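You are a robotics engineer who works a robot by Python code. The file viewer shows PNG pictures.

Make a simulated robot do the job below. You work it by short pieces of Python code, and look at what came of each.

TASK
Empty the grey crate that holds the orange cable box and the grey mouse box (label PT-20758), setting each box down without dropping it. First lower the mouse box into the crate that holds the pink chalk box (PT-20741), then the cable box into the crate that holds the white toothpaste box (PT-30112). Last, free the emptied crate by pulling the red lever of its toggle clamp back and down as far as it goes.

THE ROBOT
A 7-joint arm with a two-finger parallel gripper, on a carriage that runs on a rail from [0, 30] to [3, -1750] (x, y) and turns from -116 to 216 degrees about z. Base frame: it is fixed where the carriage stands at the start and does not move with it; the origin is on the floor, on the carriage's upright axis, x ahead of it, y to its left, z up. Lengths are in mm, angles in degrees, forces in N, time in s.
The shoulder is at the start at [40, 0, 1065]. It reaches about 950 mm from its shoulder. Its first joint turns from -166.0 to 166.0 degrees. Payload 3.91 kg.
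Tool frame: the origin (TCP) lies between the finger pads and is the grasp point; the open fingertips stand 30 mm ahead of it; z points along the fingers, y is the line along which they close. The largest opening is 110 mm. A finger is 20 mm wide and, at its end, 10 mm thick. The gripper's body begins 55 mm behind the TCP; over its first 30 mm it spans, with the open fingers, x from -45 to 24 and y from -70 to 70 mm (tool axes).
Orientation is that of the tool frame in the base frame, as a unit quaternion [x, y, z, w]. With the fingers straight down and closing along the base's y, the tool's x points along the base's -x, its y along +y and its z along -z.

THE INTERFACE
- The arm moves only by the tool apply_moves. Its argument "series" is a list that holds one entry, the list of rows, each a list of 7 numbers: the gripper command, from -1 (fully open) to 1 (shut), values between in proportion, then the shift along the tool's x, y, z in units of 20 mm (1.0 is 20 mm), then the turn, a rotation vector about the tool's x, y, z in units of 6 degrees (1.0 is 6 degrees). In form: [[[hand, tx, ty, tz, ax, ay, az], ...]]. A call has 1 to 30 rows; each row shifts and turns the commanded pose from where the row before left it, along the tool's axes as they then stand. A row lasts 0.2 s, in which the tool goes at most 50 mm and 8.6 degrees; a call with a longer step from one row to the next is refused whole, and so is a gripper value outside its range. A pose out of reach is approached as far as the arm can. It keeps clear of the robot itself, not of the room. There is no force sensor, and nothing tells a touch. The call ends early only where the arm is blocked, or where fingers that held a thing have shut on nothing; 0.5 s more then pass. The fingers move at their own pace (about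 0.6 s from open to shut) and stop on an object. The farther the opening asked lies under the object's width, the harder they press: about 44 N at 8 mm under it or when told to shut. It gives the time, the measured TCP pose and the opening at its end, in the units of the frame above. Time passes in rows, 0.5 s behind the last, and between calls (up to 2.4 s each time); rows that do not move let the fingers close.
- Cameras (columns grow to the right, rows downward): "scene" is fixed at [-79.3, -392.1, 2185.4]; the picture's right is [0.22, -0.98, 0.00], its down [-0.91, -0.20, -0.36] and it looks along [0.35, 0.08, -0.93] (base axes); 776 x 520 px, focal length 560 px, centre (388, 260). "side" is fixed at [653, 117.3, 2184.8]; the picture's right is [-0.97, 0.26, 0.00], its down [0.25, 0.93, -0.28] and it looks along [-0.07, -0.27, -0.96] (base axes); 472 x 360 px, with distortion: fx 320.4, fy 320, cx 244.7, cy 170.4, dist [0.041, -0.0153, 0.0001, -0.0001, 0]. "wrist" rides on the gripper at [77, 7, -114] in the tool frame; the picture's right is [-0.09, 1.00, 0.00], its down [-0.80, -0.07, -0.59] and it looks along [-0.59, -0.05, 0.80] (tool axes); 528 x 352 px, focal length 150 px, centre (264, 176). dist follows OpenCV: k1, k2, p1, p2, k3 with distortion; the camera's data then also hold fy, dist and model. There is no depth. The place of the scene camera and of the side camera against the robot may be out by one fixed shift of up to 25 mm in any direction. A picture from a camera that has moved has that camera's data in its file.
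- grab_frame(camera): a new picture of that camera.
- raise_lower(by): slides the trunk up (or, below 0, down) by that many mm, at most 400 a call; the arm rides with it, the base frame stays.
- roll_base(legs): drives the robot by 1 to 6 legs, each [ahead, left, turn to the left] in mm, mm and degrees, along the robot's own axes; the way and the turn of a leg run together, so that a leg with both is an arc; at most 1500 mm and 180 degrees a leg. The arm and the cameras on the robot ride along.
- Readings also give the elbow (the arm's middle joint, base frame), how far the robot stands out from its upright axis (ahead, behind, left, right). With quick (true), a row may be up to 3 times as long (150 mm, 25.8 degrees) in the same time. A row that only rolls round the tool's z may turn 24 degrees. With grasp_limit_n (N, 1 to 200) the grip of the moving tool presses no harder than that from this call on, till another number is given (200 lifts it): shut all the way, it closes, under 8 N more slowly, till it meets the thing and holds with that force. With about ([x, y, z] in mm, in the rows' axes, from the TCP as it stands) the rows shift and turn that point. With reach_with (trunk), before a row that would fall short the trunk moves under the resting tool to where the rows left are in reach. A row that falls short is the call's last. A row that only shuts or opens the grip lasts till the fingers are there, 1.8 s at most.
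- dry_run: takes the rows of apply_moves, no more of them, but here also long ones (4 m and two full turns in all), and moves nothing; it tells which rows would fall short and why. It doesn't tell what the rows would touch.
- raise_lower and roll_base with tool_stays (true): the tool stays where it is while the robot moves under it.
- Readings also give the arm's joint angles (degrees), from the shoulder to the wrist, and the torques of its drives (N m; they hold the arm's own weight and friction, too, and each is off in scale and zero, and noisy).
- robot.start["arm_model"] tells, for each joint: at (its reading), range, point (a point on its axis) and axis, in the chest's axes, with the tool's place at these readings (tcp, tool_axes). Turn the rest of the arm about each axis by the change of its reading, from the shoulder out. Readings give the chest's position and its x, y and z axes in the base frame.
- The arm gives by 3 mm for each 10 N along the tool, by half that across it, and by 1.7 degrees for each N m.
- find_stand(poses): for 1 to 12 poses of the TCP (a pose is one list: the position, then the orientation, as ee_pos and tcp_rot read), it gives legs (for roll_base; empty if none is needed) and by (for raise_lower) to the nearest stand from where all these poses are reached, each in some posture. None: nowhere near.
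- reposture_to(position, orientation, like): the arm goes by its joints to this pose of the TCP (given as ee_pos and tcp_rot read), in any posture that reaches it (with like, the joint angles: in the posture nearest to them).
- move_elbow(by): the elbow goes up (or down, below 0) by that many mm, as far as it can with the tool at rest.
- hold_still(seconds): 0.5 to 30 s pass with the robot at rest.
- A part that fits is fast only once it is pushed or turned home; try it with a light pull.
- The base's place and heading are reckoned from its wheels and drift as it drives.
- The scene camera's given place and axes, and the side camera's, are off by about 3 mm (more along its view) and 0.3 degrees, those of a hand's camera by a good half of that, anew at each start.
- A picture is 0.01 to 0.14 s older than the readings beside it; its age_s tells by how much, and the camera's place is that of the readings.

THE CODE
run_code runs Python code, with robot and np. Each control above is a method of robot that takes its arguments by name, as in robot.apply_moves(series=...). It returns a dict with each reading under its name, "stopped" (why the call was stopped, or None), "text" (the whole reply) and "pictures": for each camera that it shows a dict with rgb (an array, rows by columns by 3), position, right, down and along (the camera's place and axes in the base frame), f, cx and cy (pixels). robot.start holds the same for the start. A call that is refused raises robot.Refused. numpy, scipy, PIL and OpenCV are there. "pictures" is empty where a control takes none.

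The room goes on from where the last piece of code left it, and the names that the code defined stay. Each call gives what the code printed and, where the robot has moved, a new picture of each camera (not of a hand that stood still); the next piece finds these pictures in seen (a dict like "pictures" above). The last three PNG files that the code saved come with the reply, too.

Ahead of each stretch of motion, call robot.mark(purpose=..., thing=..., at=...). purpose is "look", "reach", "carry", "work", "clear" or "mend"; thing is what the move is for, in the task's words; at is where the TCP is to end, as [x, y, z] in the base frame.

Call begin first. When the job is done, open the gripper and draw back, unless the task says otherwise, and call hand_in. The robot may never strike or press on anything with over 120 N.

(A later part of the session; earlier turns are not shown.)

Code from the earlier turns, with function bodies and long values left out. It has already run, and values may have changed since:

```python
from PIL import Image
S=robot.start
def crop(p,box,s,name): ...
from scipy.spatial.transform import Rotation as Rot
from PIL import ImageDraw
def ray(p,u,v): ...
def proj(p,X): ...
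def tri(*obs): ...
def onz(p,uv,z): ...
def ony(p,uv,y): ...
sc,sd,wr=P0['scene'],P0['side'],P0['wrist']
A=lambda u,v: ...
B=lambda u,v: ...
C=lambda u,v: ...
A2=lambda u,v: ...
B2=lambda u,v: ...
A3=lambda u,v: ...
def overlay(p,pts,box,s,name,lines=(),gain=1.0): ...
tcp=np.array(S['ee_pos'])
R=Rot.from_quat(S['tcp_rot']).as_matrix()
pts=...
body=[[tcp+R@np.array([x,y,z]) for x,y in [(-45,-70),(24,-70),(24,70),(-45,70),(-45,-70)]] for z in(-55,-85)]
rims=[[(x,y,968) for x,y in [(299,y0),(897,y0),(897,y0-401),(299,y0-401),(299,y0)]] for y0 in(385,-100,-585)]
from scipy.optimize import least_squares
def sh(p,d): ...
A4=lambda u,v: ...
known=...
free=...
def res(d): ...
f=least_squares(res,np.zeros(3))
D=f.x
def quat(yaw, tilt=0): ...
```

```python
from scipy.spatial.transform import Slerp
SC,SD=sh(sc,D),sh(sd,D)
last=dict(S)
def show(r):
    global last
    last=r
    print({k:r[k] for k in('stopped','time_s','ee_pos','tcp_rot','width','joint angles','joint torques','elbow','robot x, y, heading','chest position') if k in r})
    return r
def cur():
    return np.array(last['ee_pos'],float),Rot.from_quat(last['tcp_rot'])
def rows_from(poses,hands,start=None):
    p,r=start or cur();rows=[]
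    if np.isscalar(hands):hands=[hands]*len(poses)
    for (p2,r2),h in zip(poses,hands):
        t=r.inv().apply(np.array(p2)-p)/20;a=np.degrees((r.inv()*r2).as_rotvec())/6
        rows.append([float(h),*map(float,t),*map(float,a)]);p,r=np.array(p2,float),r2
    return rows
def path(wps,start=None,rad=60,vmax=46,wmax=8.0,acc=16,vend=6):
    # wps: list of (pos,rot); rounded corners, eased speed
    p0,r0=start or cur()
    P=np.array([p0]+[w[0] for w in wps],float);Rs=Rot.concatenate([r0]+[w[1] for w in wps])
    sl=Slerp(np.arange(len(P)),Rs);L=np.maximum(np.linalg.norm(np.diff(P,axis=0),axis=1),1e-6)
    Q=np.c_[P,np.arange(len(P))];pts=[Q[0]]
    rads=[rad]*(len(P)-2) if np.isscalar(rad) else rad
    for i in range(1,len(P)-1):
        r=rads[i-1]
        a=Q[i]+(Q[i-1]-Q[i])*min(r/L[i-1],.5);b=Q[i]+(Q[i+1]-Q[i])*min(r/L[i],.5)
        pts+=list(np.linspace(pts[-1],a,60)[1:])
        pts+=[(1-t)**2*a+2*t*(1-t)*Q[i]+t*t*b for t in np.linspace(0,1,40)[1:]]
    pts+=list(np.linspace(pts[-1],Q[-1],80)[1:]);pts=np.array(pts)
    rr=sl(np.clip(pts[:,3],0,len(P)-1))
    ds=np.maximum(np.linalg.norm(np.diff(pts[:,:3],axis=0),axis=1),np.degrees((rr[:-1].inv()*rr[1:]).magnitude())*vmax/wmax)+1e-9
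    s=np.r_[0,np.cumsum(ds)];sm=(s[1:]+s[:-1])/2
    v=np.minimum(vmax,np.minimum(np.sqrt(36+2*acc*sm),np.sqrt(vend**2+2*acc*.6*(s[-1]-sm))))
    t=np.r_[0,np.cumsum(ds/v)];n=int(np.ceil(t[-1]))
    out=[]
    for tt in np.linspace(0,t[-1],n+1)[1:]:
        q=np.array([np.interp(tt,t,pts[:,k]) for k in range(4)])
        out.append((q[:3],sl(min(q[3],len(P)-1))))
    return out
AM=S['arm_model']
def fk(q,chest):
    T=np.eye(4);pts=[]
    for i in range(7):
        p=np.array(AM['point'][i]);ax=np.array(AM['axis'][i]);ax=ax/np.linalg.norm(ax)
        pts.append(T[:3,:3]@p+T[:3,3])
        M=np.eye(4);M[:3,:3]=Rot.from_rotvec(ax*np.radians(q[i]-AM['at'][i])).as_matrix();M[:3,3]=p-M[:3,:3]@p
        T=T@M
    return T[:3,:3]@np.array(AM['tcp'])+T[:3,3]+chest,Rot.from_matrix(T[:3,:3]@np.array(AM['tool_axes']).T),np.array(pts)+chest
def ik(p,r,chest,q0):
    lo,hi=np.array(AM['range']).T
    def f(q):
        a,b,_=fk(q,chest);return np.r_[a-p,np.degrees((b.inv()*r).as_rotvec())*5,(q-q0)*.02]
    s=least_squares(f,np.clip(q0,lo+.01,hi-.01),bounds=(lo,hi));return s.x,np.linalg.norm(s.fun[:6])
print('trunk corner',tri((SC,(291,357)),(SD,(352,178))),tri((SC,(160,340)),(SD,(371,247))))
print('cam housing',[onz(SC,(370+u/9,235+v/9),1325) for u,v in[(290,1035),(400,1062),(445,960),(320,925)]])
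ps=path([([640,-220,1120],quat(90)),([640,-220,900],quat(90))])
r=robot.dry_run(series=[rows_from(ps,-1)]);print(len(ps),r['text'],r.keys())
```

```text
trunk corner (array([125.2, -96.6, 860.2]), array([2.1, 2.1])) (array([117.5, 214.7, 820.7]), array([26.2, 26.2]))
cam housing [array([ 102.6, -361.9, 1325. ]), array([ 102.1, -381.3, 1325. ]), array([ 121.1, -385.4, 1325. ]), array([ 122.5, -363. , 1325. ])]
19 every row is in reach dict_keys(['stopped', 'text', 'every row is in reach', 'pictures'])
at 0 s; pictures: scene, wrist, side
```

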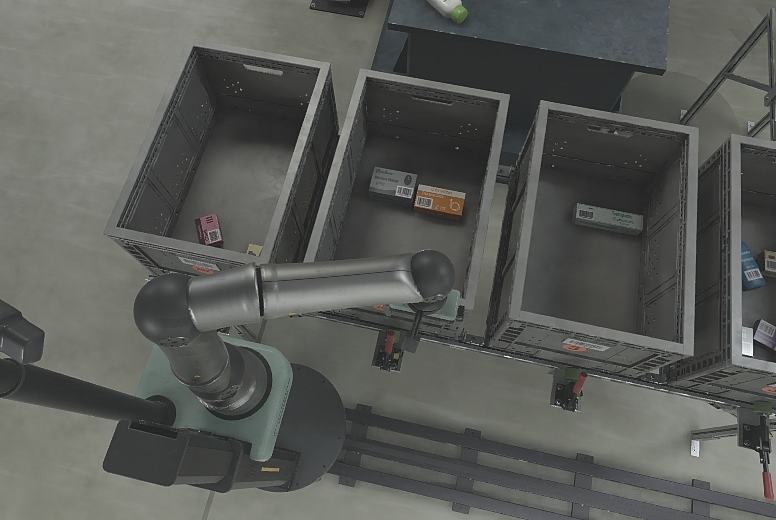

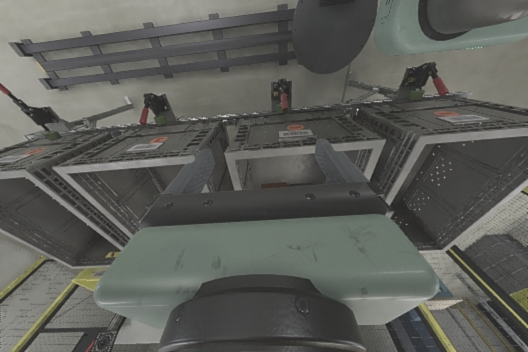

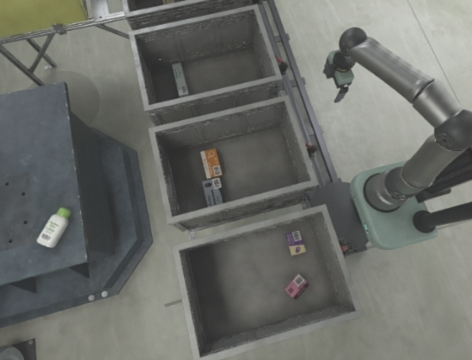

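```python
robot.mark(purpose="reach",thing="grey mouse box",at=[712,-220,710])
show(robot.roll_base(legs=[[0,-170,0]],tool_stays=True))
ps=path([([690,-228,1070],quat(85)),([712,-220,830],quat(90))],rad=130)
rows=rows_from(ps,-1)
t=robot.dry_run(series=[rows])['text'];print(len(rows),t)
if 'every row' in t:
    r=show(robot.apply_moves(series=[rows]))
```

```text
{'stopped': None, 'time_s': 4.0, 'ee_pos': [204.2, -380.9, 1200.5], 'tcp_rot': [0.001, 1.0, 0.0, 0.0], 'width': 110.1, 'joint angles': [34.2, -20.7, -12.8, 120.8, -4.6, 79.5, -45.4], 'joint torques': [0.2, -2.73, 0.08, -7.82, -0.03, 0.07, -0.05], 'elbow': [-46.6, -121.6, 1434.4], 'robot x, y, heading': [-2.1, -172.2, 0.1], 'chest position': [0.7, -170.2, 1065.0]}
20 every row is in reach
{'stopped': None, 'time_s': 8.4, 'ee_pos': [712.0, -218.0, 828.0], 'tcp_rot': [0.708, -0.706, 0.001, 0.0], 'width': 110.1, 'joint angles': [8.5, 63.2, 9.2, 61.5, -10.0, 56.1, -88.9], 'joint torques': [0.28, -27.38, 0.55, -6.63, -0.02, -0.06, 0.04], 'elbow': [394.1, -217.6, 1198.2], 'robot x, y, heading': [-2.1, -172.2, 0.1], 'chest position': [0.7, -170.5, 1065.0]}
at 8 s; pictures: scene, wrist, side
```

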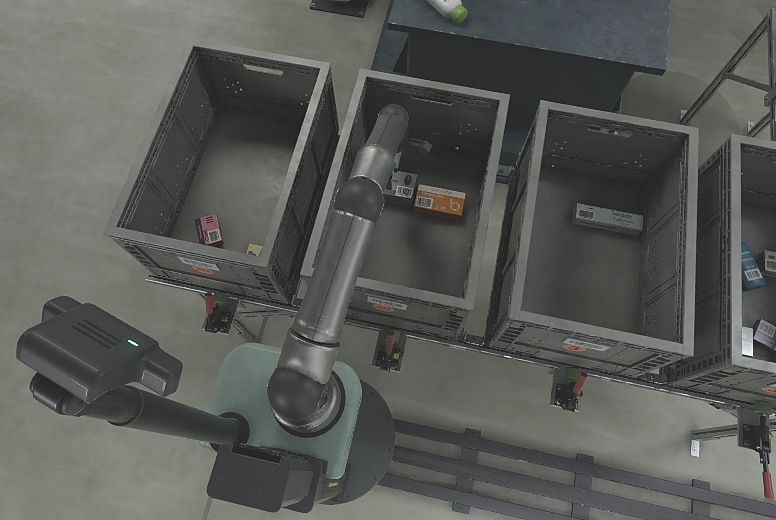

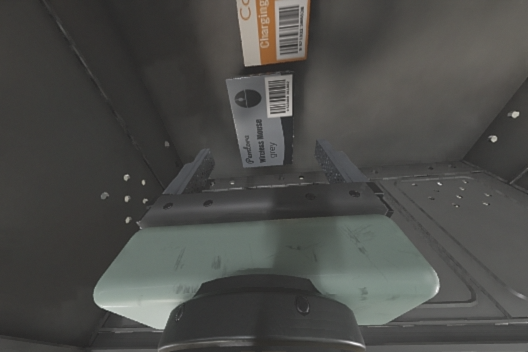

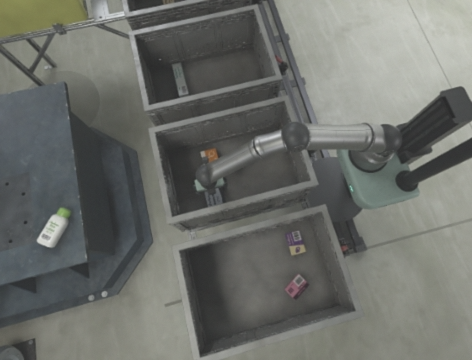

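```python
P1=dict(seen);w1=P1['wrist']
def boxl(c,sx,sy,z0,z1,yaw=0):
    r=Rot.from_euler('z',yaw,degrees=True)
    cs=[np.array([c[0],c[1],0])+r.apply([a*sx/2,b*sy/2,0]) for a,b in[(-1,-1),(1,-1),(1,1),(-1,1),(-1,-1)]]
    return [[k+[0,0,z] for k in cs] for z in(z0,z1)]+[[k+[0,0,z0],k+[0,0,z1]] for k in cs[:4]]
L=boxl((712,-220),84,130,670,719)+boxl((692.5,-364.5),76.5,142,670,707.5)+boxl((600,-287.5),551,355,670,965)
overlay(w1,[],(160,0,380,200),6,'a.png',[],1.5)
overlay(w1,[],(0,0,528,352),3,'b.png',L,1.5)
overlay(P1['scene'],[],(340,280,440,380),10,'c.png',[],1.5)
```

```text
at 8 s; pictures: a.png, b.png, c.png
```

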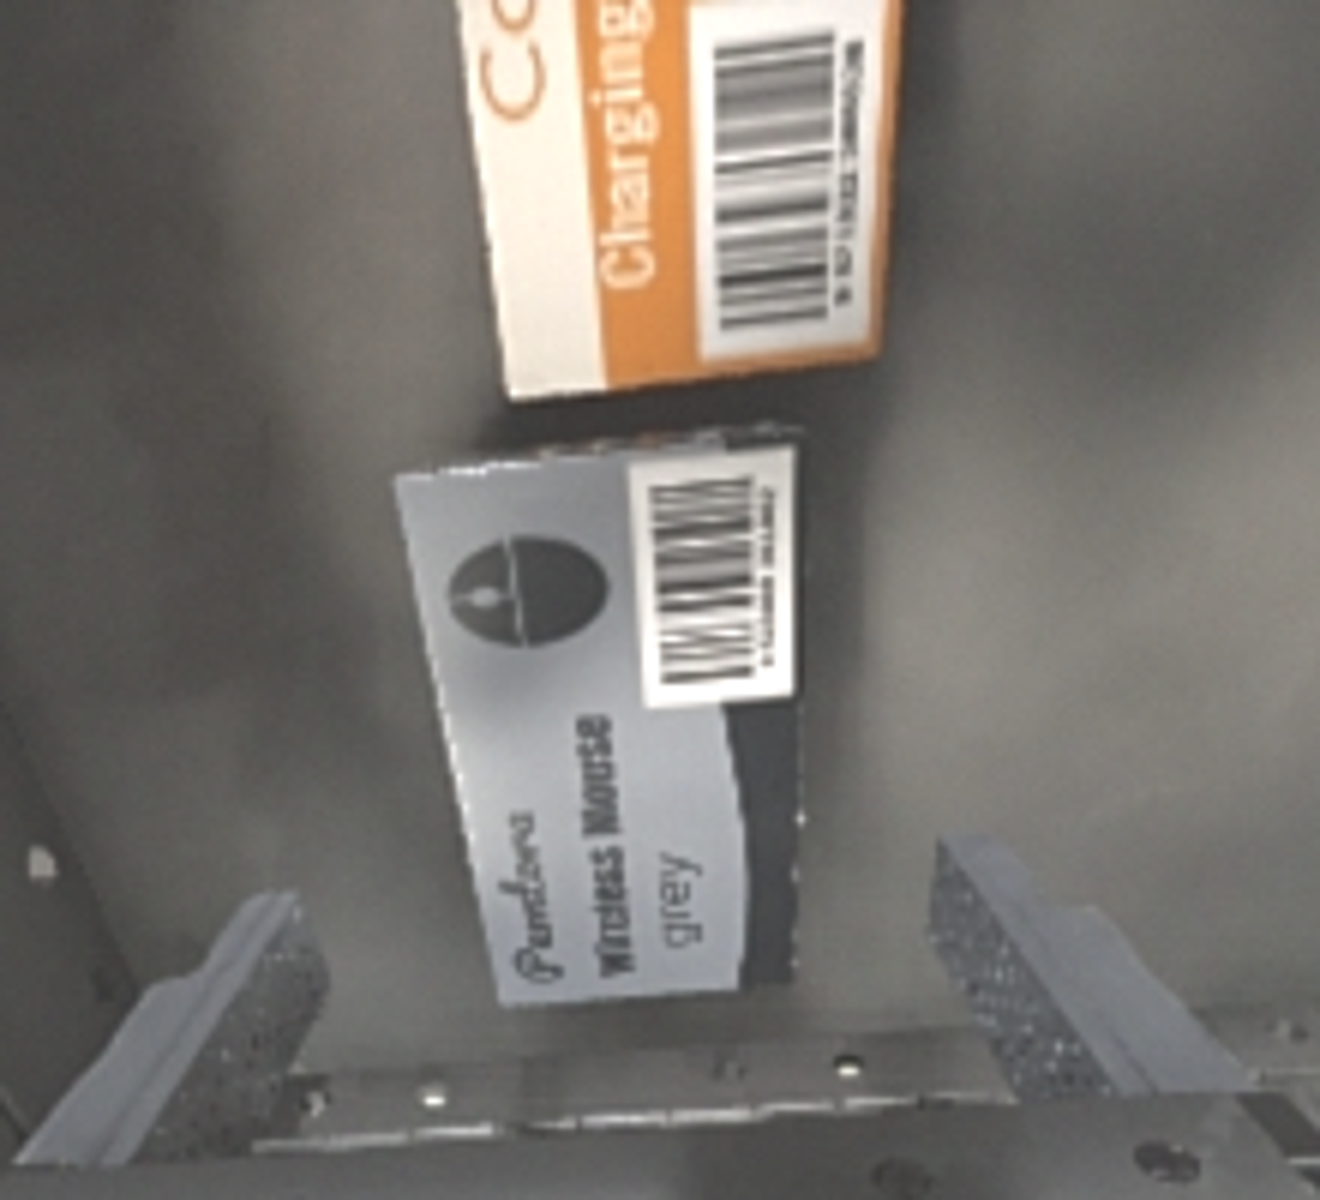

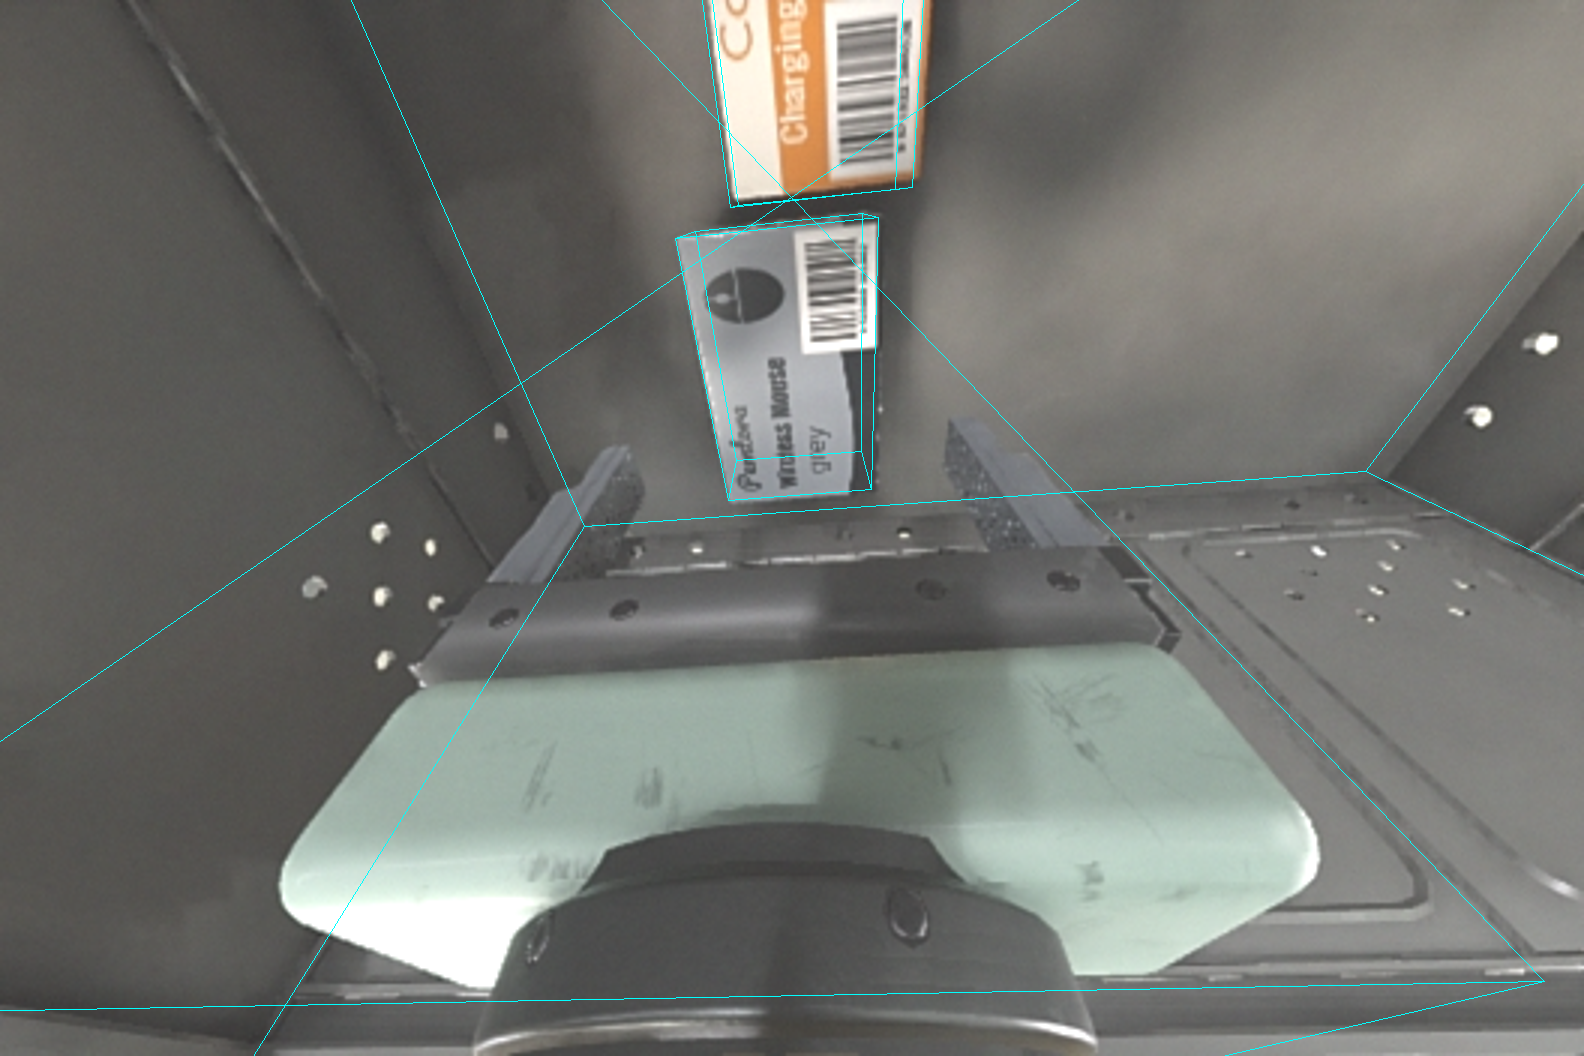

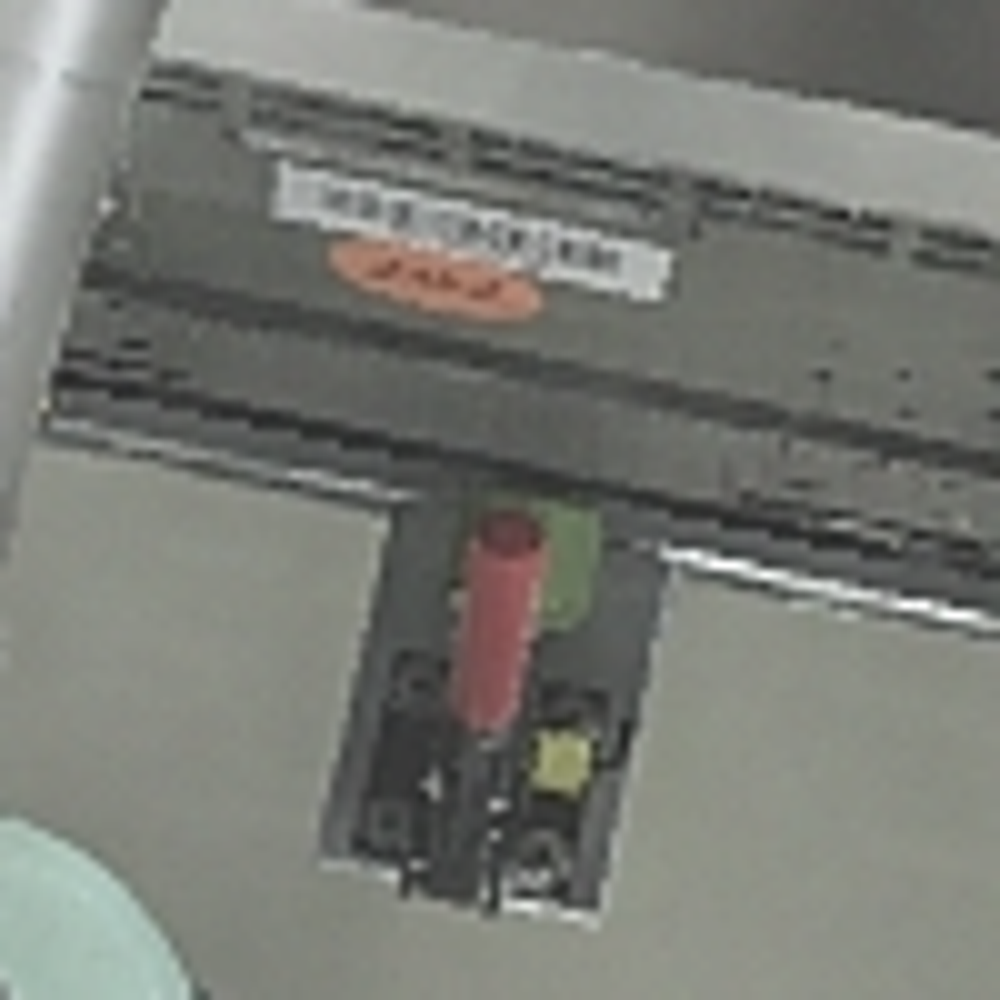

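```python
W=lambda u,v:(160+u/6,v/6)
for a,b in [((150,166),(500,1006)),((575,243),(394,477)),((524,493),(810,436)),((86,408),(795,988)),((480,298),(530,591)),((592,340),(508,402)),((541,561),(878,360))]:
    print(tri((SC,A2(*a)),(w1,W(*b))))
# floor / wall junction on left wall
for y in(-106,-110,-114):print(y,ony(w1,W(850,1036),y),ony(w1,W(430,1066),y))
print('hole',tri((SC,A(429,349)),(w1,W(41,862))))
print('rim edge',[ony(w1,(400/3,1042/3),y) for y in(-106,-110)])
# average some scene frames of the start for the boxes' lower edges
overlay(sc,[],(360,150,480,235),10,'a.png',[],2.5)
overlay(SC,[],(360,150,480,235),10,'b.png',L[:12],2.5)
```

```text
(array([ 752.1, -155.2,  721.9]), array([0.6, 0.6]))
(array([ 752.3, -284.9,  724. ]), array([0.2, 0.2]))
(array([ 668. , -285.7,  723.7]), array([0.9, 0.9]))
(array([ 667.4, -155.5,  724.4]), array([0.4, 0.4]))
(array([ 727.8, -261.5,  724.3]), array([0.5, 0.5]))
(array([ 728.4, -295.4,  711.3]), array([0., 0.]))
(array([ 652.9, -295.6,  712.9]), array([0.3, 0.3]))
-106 [ 640.4 -106.   681.7] [ 790.6 -106.   682. ]
-110 [ 641.8 -110.   687.2] [ 788.8 -110.   687.5]
-114 [ 643.1 -114.   692.7] [ 787.  -114.   693.1]
hole (array([ 892.6, -194. ,  682.2]), array([0.7, 0.7]))
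rim edge [array([ 835.9, -106. ,  924.6]), array([ 833.1, -110. ,  925. ])]
at 8 s; pictures: a.png, b.png
```

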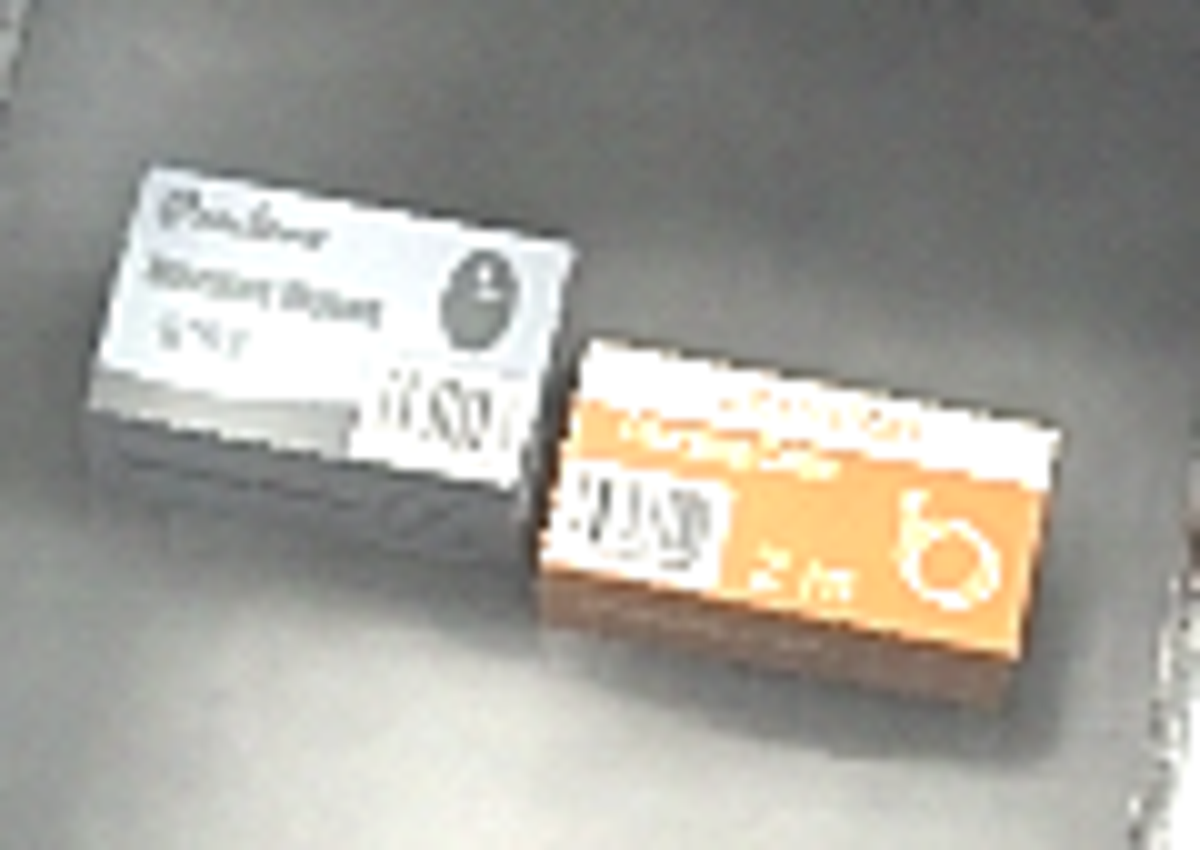

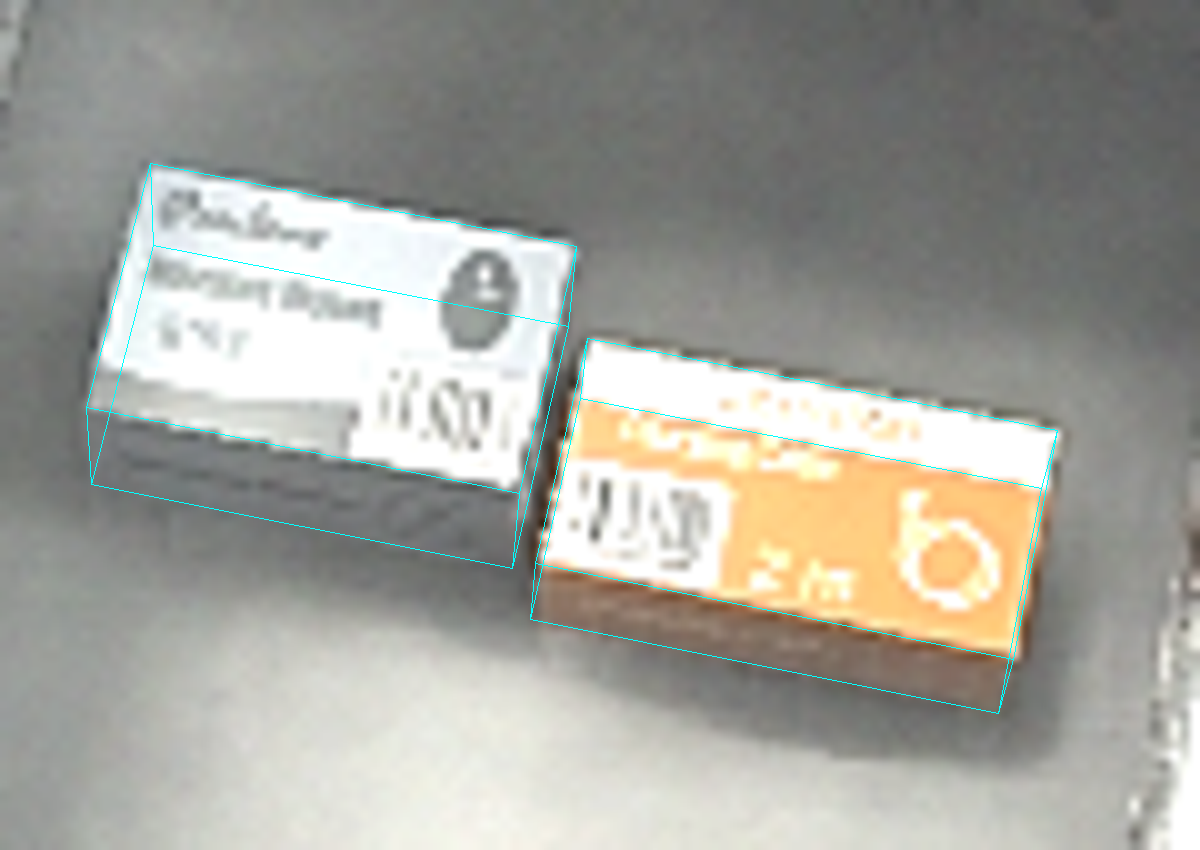

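```python
robot.mark(purpose="reach",thing="grey mouse box",at=[710,-220,713])
ps=path([([710,-220.3,713],quat(90))],vmax=32)
rows=rows_from(ps,-1)+[[1,0,0,0,0,0,0]]
r=show(robot.apply_moves(series=[rows],grasp_limit_n=25))
```

```text
{'stopped': None, 'time_s': 11.1, 'ee_pos': [708.1, -221.5, 714.2], 'tcp_rot': [0.708, -0.706, 0.001, 0.0], 'width': 83.7, 'joint angles': [8.4, 74.9, 8.6, 56.9, -11.1, 48.9, -88.9], 'joint torques': [-0.17, -27.96, 0.31, -6.24, -0.09, -0.01, 0.06], 'elbow': [411.9, -218.4, 1126.9], 'robot x, y, heading': [-2.1, -172.2, 0.1], 'chest position': [0.7, -170.5, 1065.0]}
at 11 s; pictures: scene, wrist, side
```

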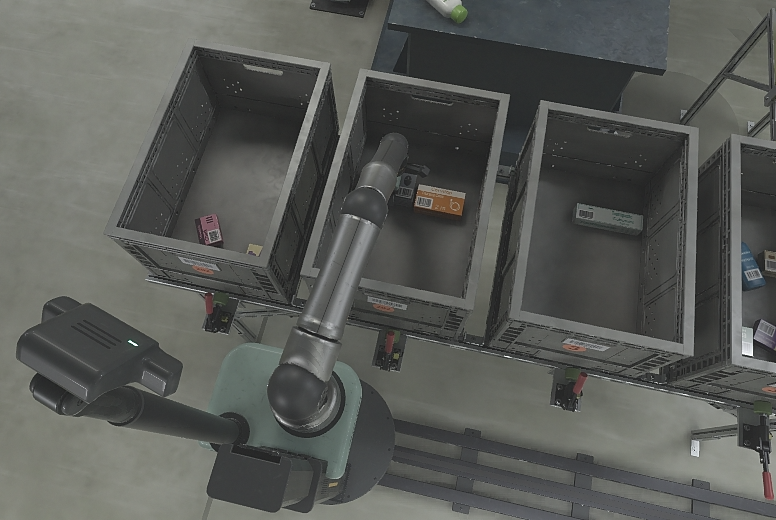

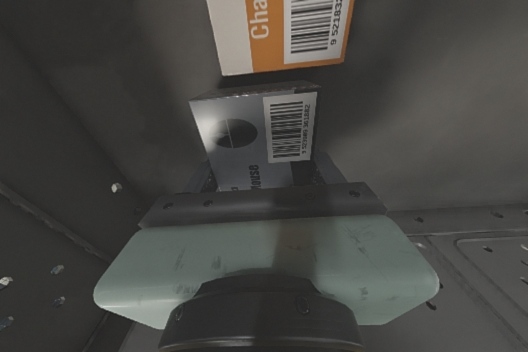

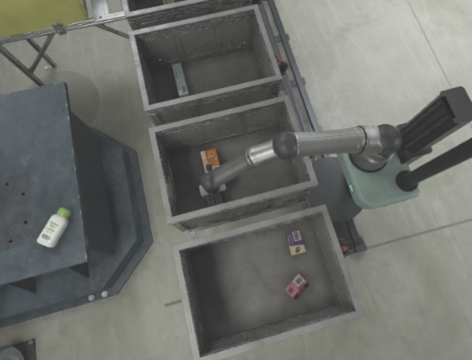

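```python
P2=dict(seen)
robot.mark(purpose="carry",thing="grey mouse box",at=[620,185,712])
ps=path([([700,-222,1088],quat(90)),([620,185,1088],quat(10)),([620,185,765],quat(0))],rad=[75,110])
rows=rows_from(ps,1)
t=robot.dry_run(series=[rows])['text'];print(len(rows),t)
print(np.array([p for p,_ in ps]))
if 'every row' in t:
    r=show(robot.apply_moves(series=[rows]))
```

```text
28 every row is in reach
[[ 707.8 -221.5  728.6]
 [ 707.1 -221.6  758.1]
 [ 706.2 -221.6  800.9]
 [ 705.2 -221.7  845.9]
 [ 704.3 -221.7  890.8]
 [ 703.3 -221.8  935.7]
 [ 702.3 -221.9  980.6]
 [ 701.2 -221.3 1025.6]
 [ 697.3 -205.9 1066.8]
 [ 692.1 -181.1 1083.1]
 [ 685.2 -146.7 1088. ]
 [ 677.4 -106.9 1088. ]
 [ 669.6  -67.2 1088. ]
 [ 661.8  -27.4 1088. ]
 [ 653.9   12.3 1088. ]
 [ 646.1   52.1 1088. ]
 [ 638.4   91.2 1087.5]
 [ 632.1  123.3 1081.4]
 [ 627.3  147.8 1069.3]
 [ 622.4  172.6 1039.8]
 [ 620.2  184.1  996.7]
 [ 620.   185.   951.8]
 [ 620.   185.   906.9]
 [ 620.   185.   862.2]
 [ 620.   185.   824.2]
 [ 620.   185.   795.3]
 [ 620.   185.   775.6]
 [ 620.   185.   765. ]]
{'stopped': None, 'time_s': 17.2, 'ee_pos': [625.1, 187.7, 765.2], 'tcp_rot': [0.002, 1.0, 0.001, -0.002], 'width': 83.0, 'joint angles': [-32.2, 71.4, -1.8, 54.5, 2.4, 54.3, 30.6], 'joint torques': [-0.06, -28.26, -0.75, -7.16, 0.0, -0.04, 0.0], 'elbow': [353.4, 27.2, 1147.9], 'robot x, y, heading': [-2.1, -172.2, 0.1], 'chest position': [0.7, -170.5, 1065.0]}
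at 17 s; pictures: scene, wrist, side
```

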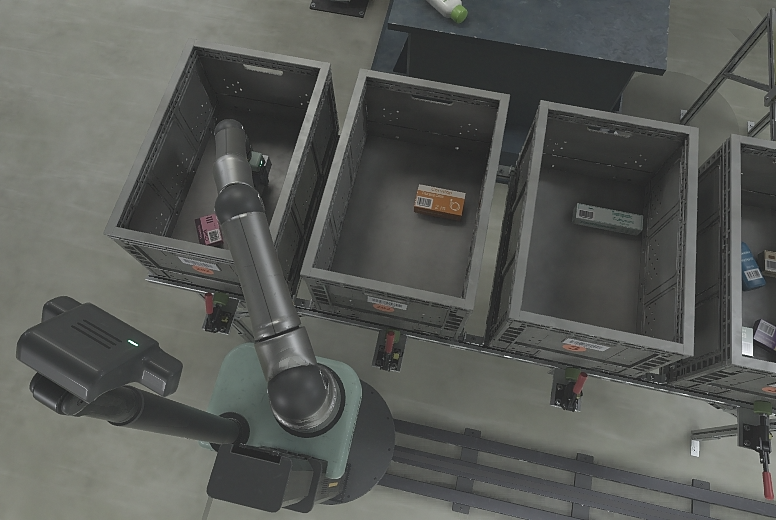

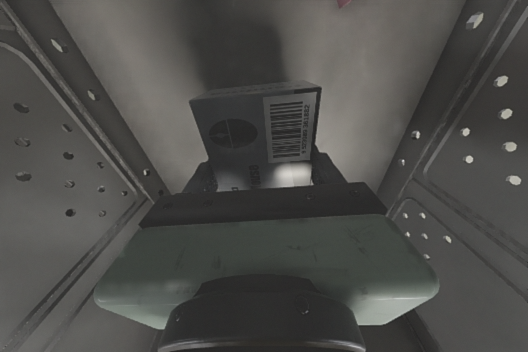

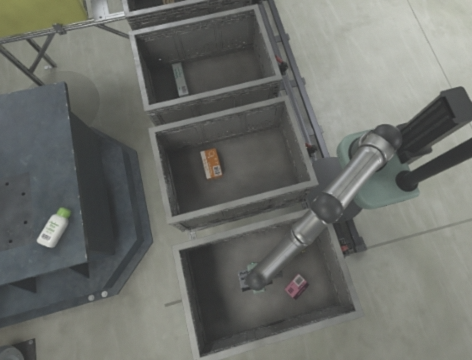

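```python
P3=dict(seen);w3=P3['wrist']
overlay(w3,[],(0,0,528,352),3,'a.png',boxl((600,199),574,374,674,968)[:1],1.6)
overlay(P2['wrist'],[],(0,0,528,352),3,'b.png',boxl((600,-287.5),574,374,674,968)[:1]+boxl((709,-220.3),84,130,674,723.5),1.8)
```

```text
at 17 s; pictures: a.png, b.png
```

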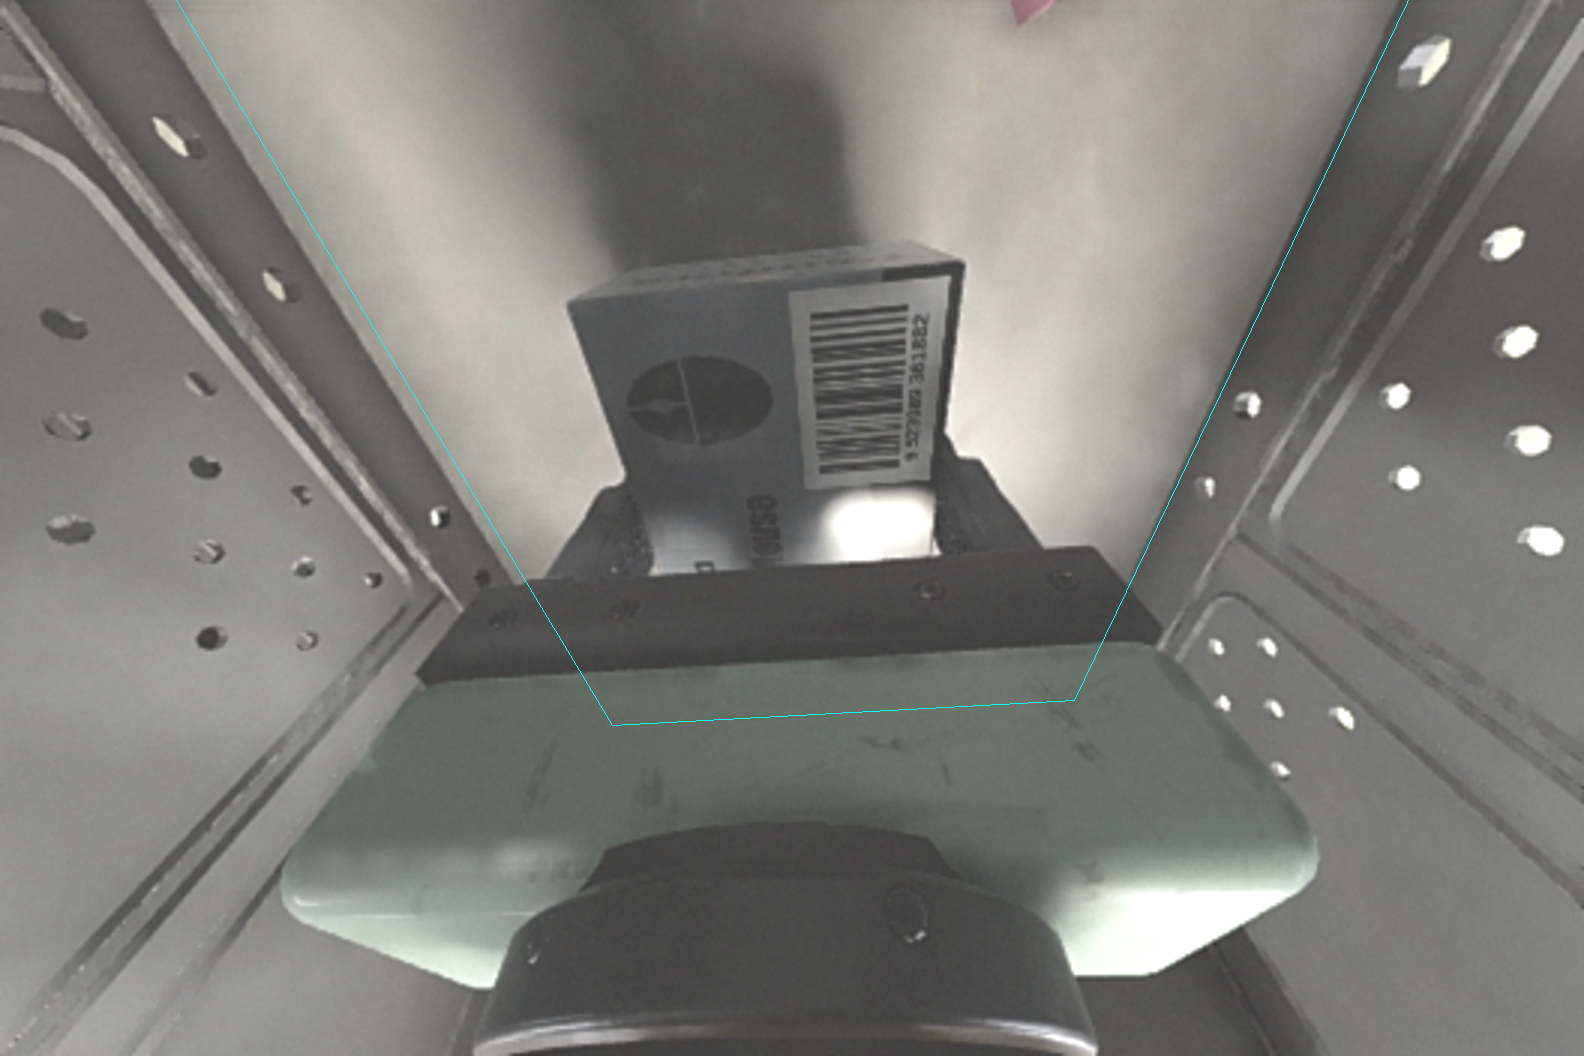

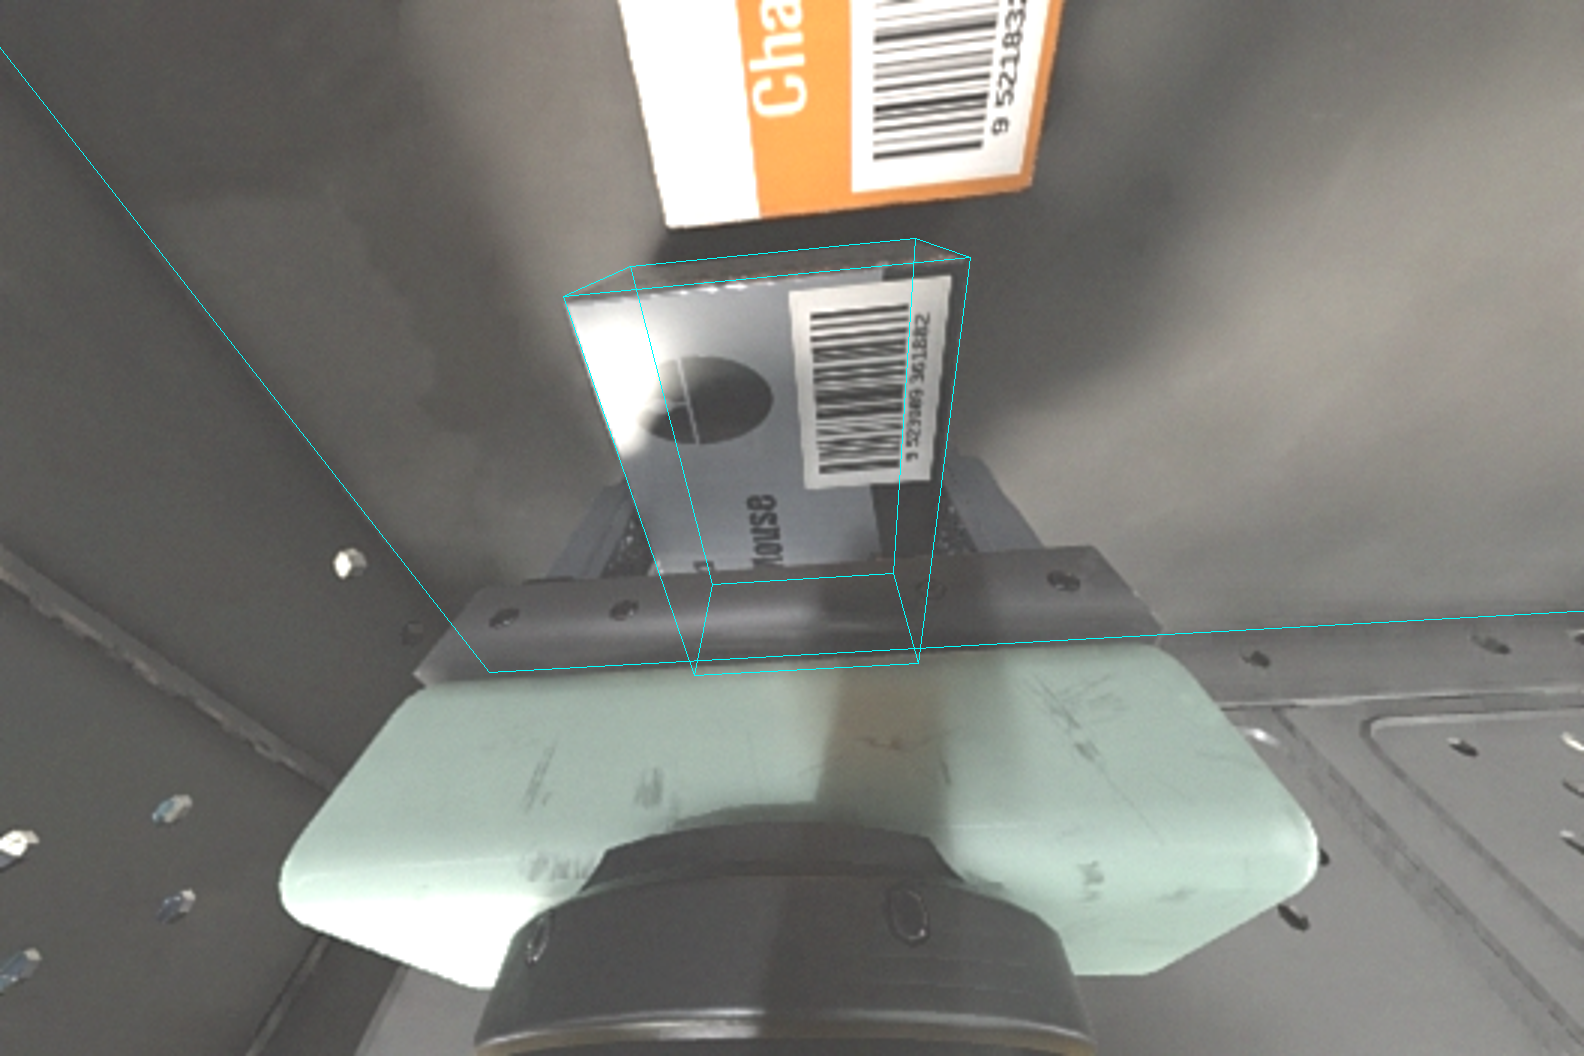

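```python
robot.mark(purpose="carry",thing="grey mouse box",at=[624,187,711])
ps=path([([624.5,187.3,711.3],quat(0))],vmax=20,acc=6,vend=2)
print(np.array([p[2] for p,_ in ps]))
r=show(robot.apply_moves(series=[rows_from(ps,1)]))
```

```text
[757.  743.8 731.  721.3 714.8 711.3]
{'stopped': None, 'time_s': 18.6, 'ee_pos': [623.3, 186.6, 713.8], 'tcp_rot': [0.002, 1.0, 0.0, -0.001], 'width': 83.0, 'joint angles': [-32.2, 76.9, -1.8, 51.9, 2.4, 51.3, 30.6], 'joint torques': [-0.23, -28.18, -0.77, -6.18, 0.02, 0.06, -0.03], 'elbow': [360.4, 29.0, 1114.5], 'robot x, y, heading': [-2.1, -172.2, 0.1], 'chest position': [0.6, -170.6, 1065.0]}
at 19 s; pictures: scene, wrist, side
```

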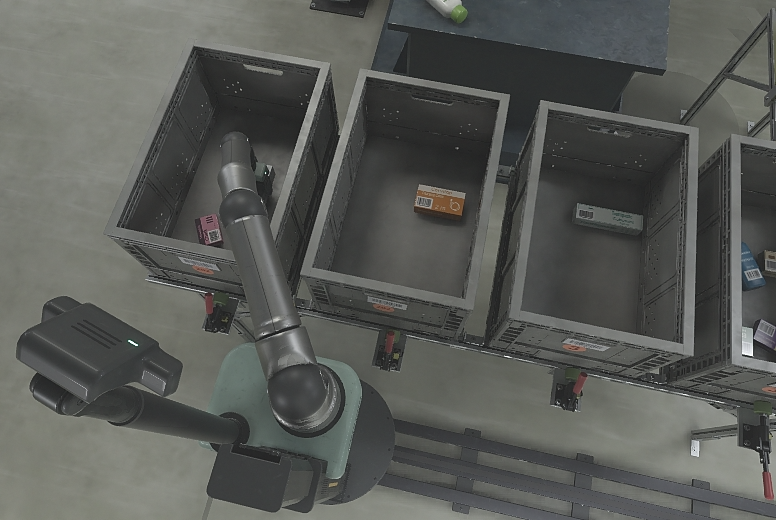

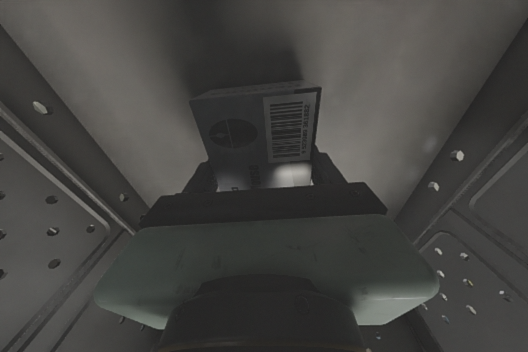

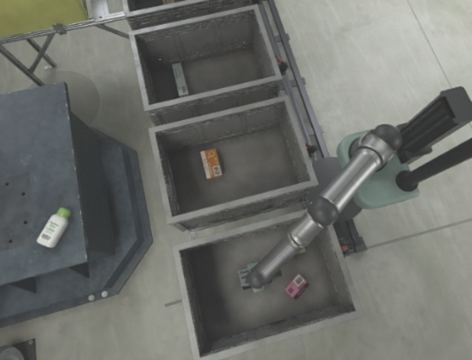

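```python
robot.mark(purpose="clear",thing="grey mouse box",at=[624,187,790])
ps=path([([624,186.5,790],quat(0))],vend=16)
r=show(robot.apply_moves(series=[[[-1,0,0,0,0,0,0]]+rows_from(ps,-1)]))
P4=r['pictures']
if r['stopped'] is None and r['width']>105:
    robot.mark(purpose="reach",thing="orange cable box",at=[690.5,-366,712])
    ps=path([([625,170,1062],quat(-12)),([690,-355,1062],quat(-88)),([690.5,-365,815],quat(-90))],rad=[110,110])
    rows=rows_from(ps,-1)
    t=robot.dry_run(series=[rows])['text'];print(len(rows),t)
    if 'every row' in t:
        r=show(robot.apply_moves(series=[rows]))
```

```text
{'stopped': None, 'time_s': 20.3, 'ee_pos': [623.0, 186.2, 787.8], 'tcp_rot': [-0.001, 1.0, -0.001, 0.001], 'width': 110.1, 'joint angles': [-32.2, 68.5, -1.9, 56.5, 2.1, 55.0, 30.3], 'joint torques': [-0.01, -27.1, -0.68, -7.17, 0.01, 0.17, 0.01], 'elbow': [352.8, 25.9, 1167.0], 'robot x, y, heading': [-2.1, -172.2, 0.1], 'chest position': [0.8, -170.4, 1064.9]}
25 every row is in reach
{'stopped': None, 'time_s': 25.8, 'ee_pos': [691.9, -364.3, 814.3], 'tcp_rot': [0.708, 0.706, 0.0, -0.002], 'width': 110.1, 'joint angles': [7.3, 66.9, -19.9, 58.7, 21.8, 57.7, 62.6], 'joint torques': [-0.25, -27.32, -2.9, -6.29, 0.06, -0.03, -0.04], 'elbow': [397.7, -227.4, 1179.0], 'robot x, y, heading': [-2.1, -172.2, 0.1], 'chest position': [0.6, -170.5, 1065.5]}
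at 26 s; pictures: scene, wrist, side
```

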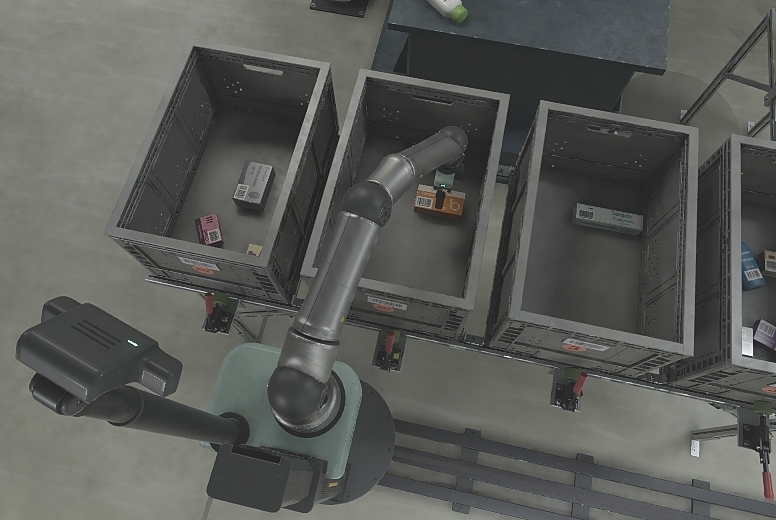

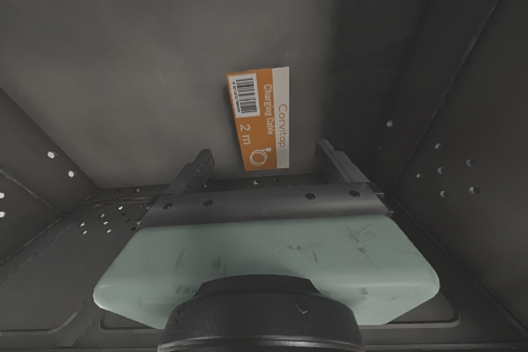

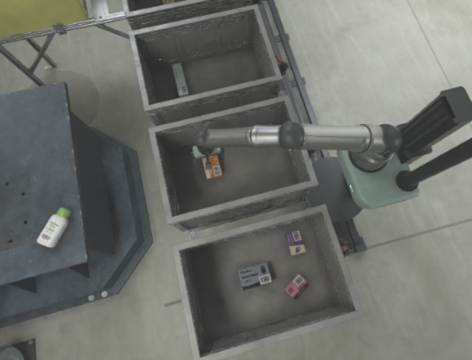

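```python
P5=dict(seen);w5=P5['wrist']
overlay(w5,[],(160,30,380,230),6,'a.png',boxl((690.7,-366),76,141,674,712),1.5)
```

```text
at 26 s; pictures: a.png
```

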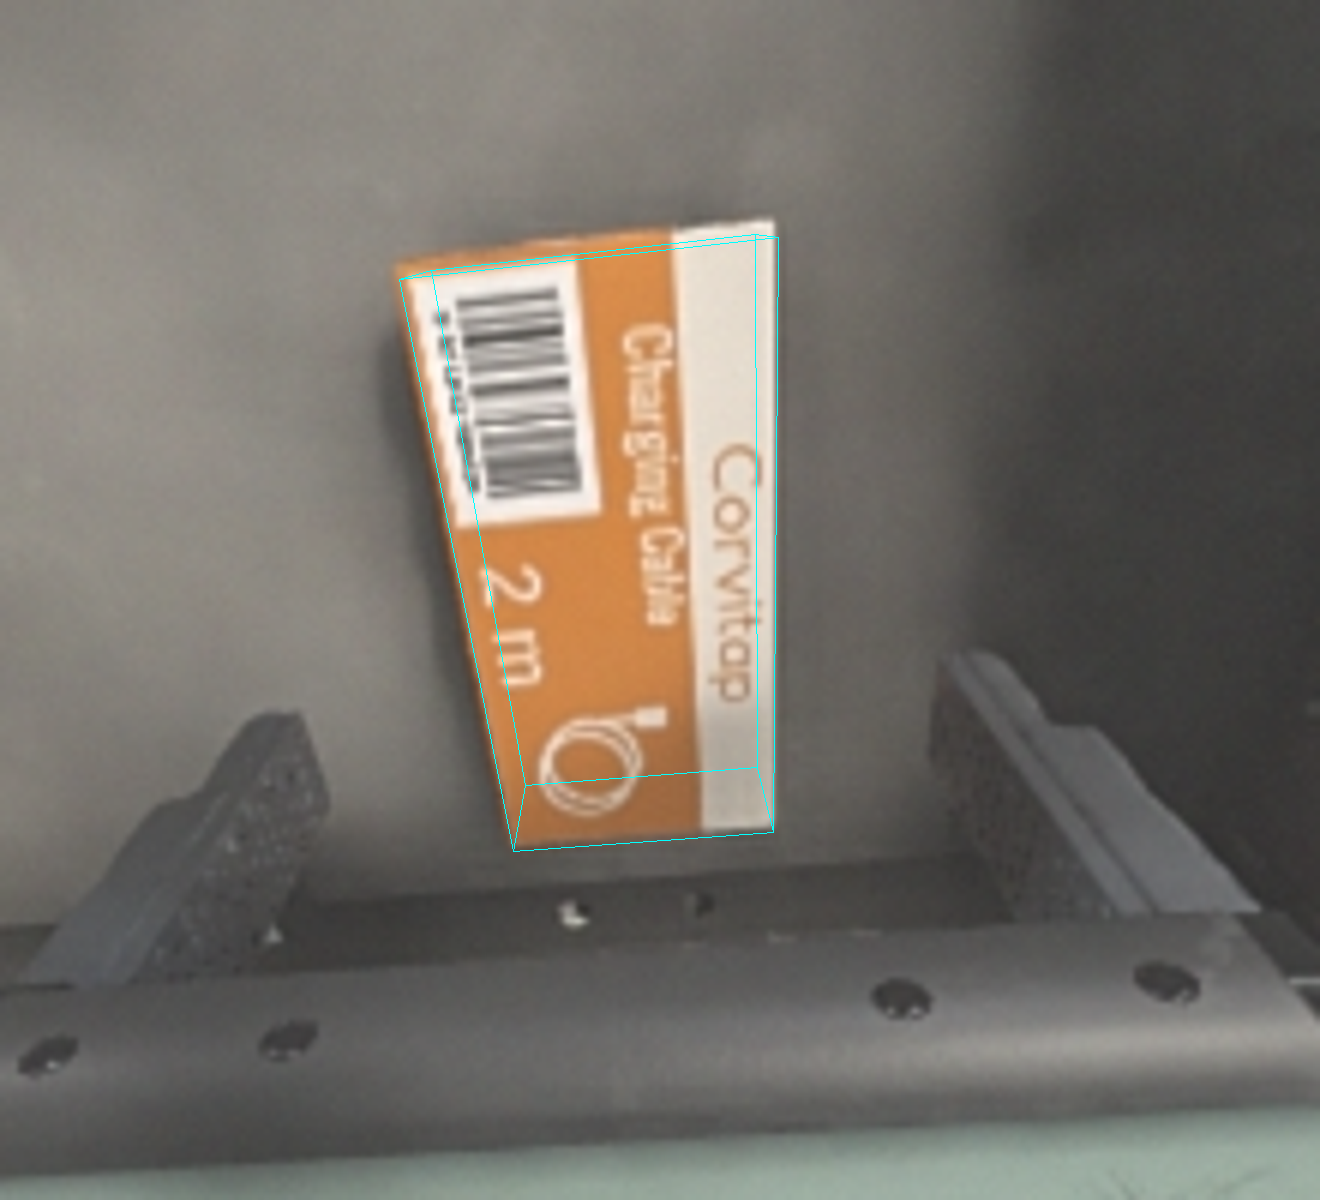

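```python
robot.mark(purpose="reach",thing="orange cable box",at=[690,-364,711])
ps=path([([690.2,-363.5,711],quat(-90))],vmax=32)
r=show(robot.apply_moves(series=[rows_from(ps,-1)+[[1,0,0,0,0,0,0]]],grasp_limit_n=25))
P6=r['pictures'];q_grasp2=r['joint angles'];print(fk(q_grasp2,np.array(r['chest position']))[0])
```

```text
{'stopped': None, 'time_s': 29.2, 'ee_pos': [689.8, -364.4, 712.2], 'tcp_rot': [0.705, 0.709, 0.003, 0.001], 'width': 73.1, 'joint angles': [8.7, 77.3, -18.0, 54.0, 23.0, 51.5, 62.2], 'joint torques': [-0.09, -27.66, -2.71, -6.08, 0.04, 0.0, -0.04], 'elbow': [414.7, -240.2, 1113.0], 'robot x, y, heading': [-2.1, -172.2, 0.1], 'chest position': [0.7, -170.5, 1065.4]}
[ 690.5 -365.   712.5]
at 29 s; pictures: scene, wrist, side
```

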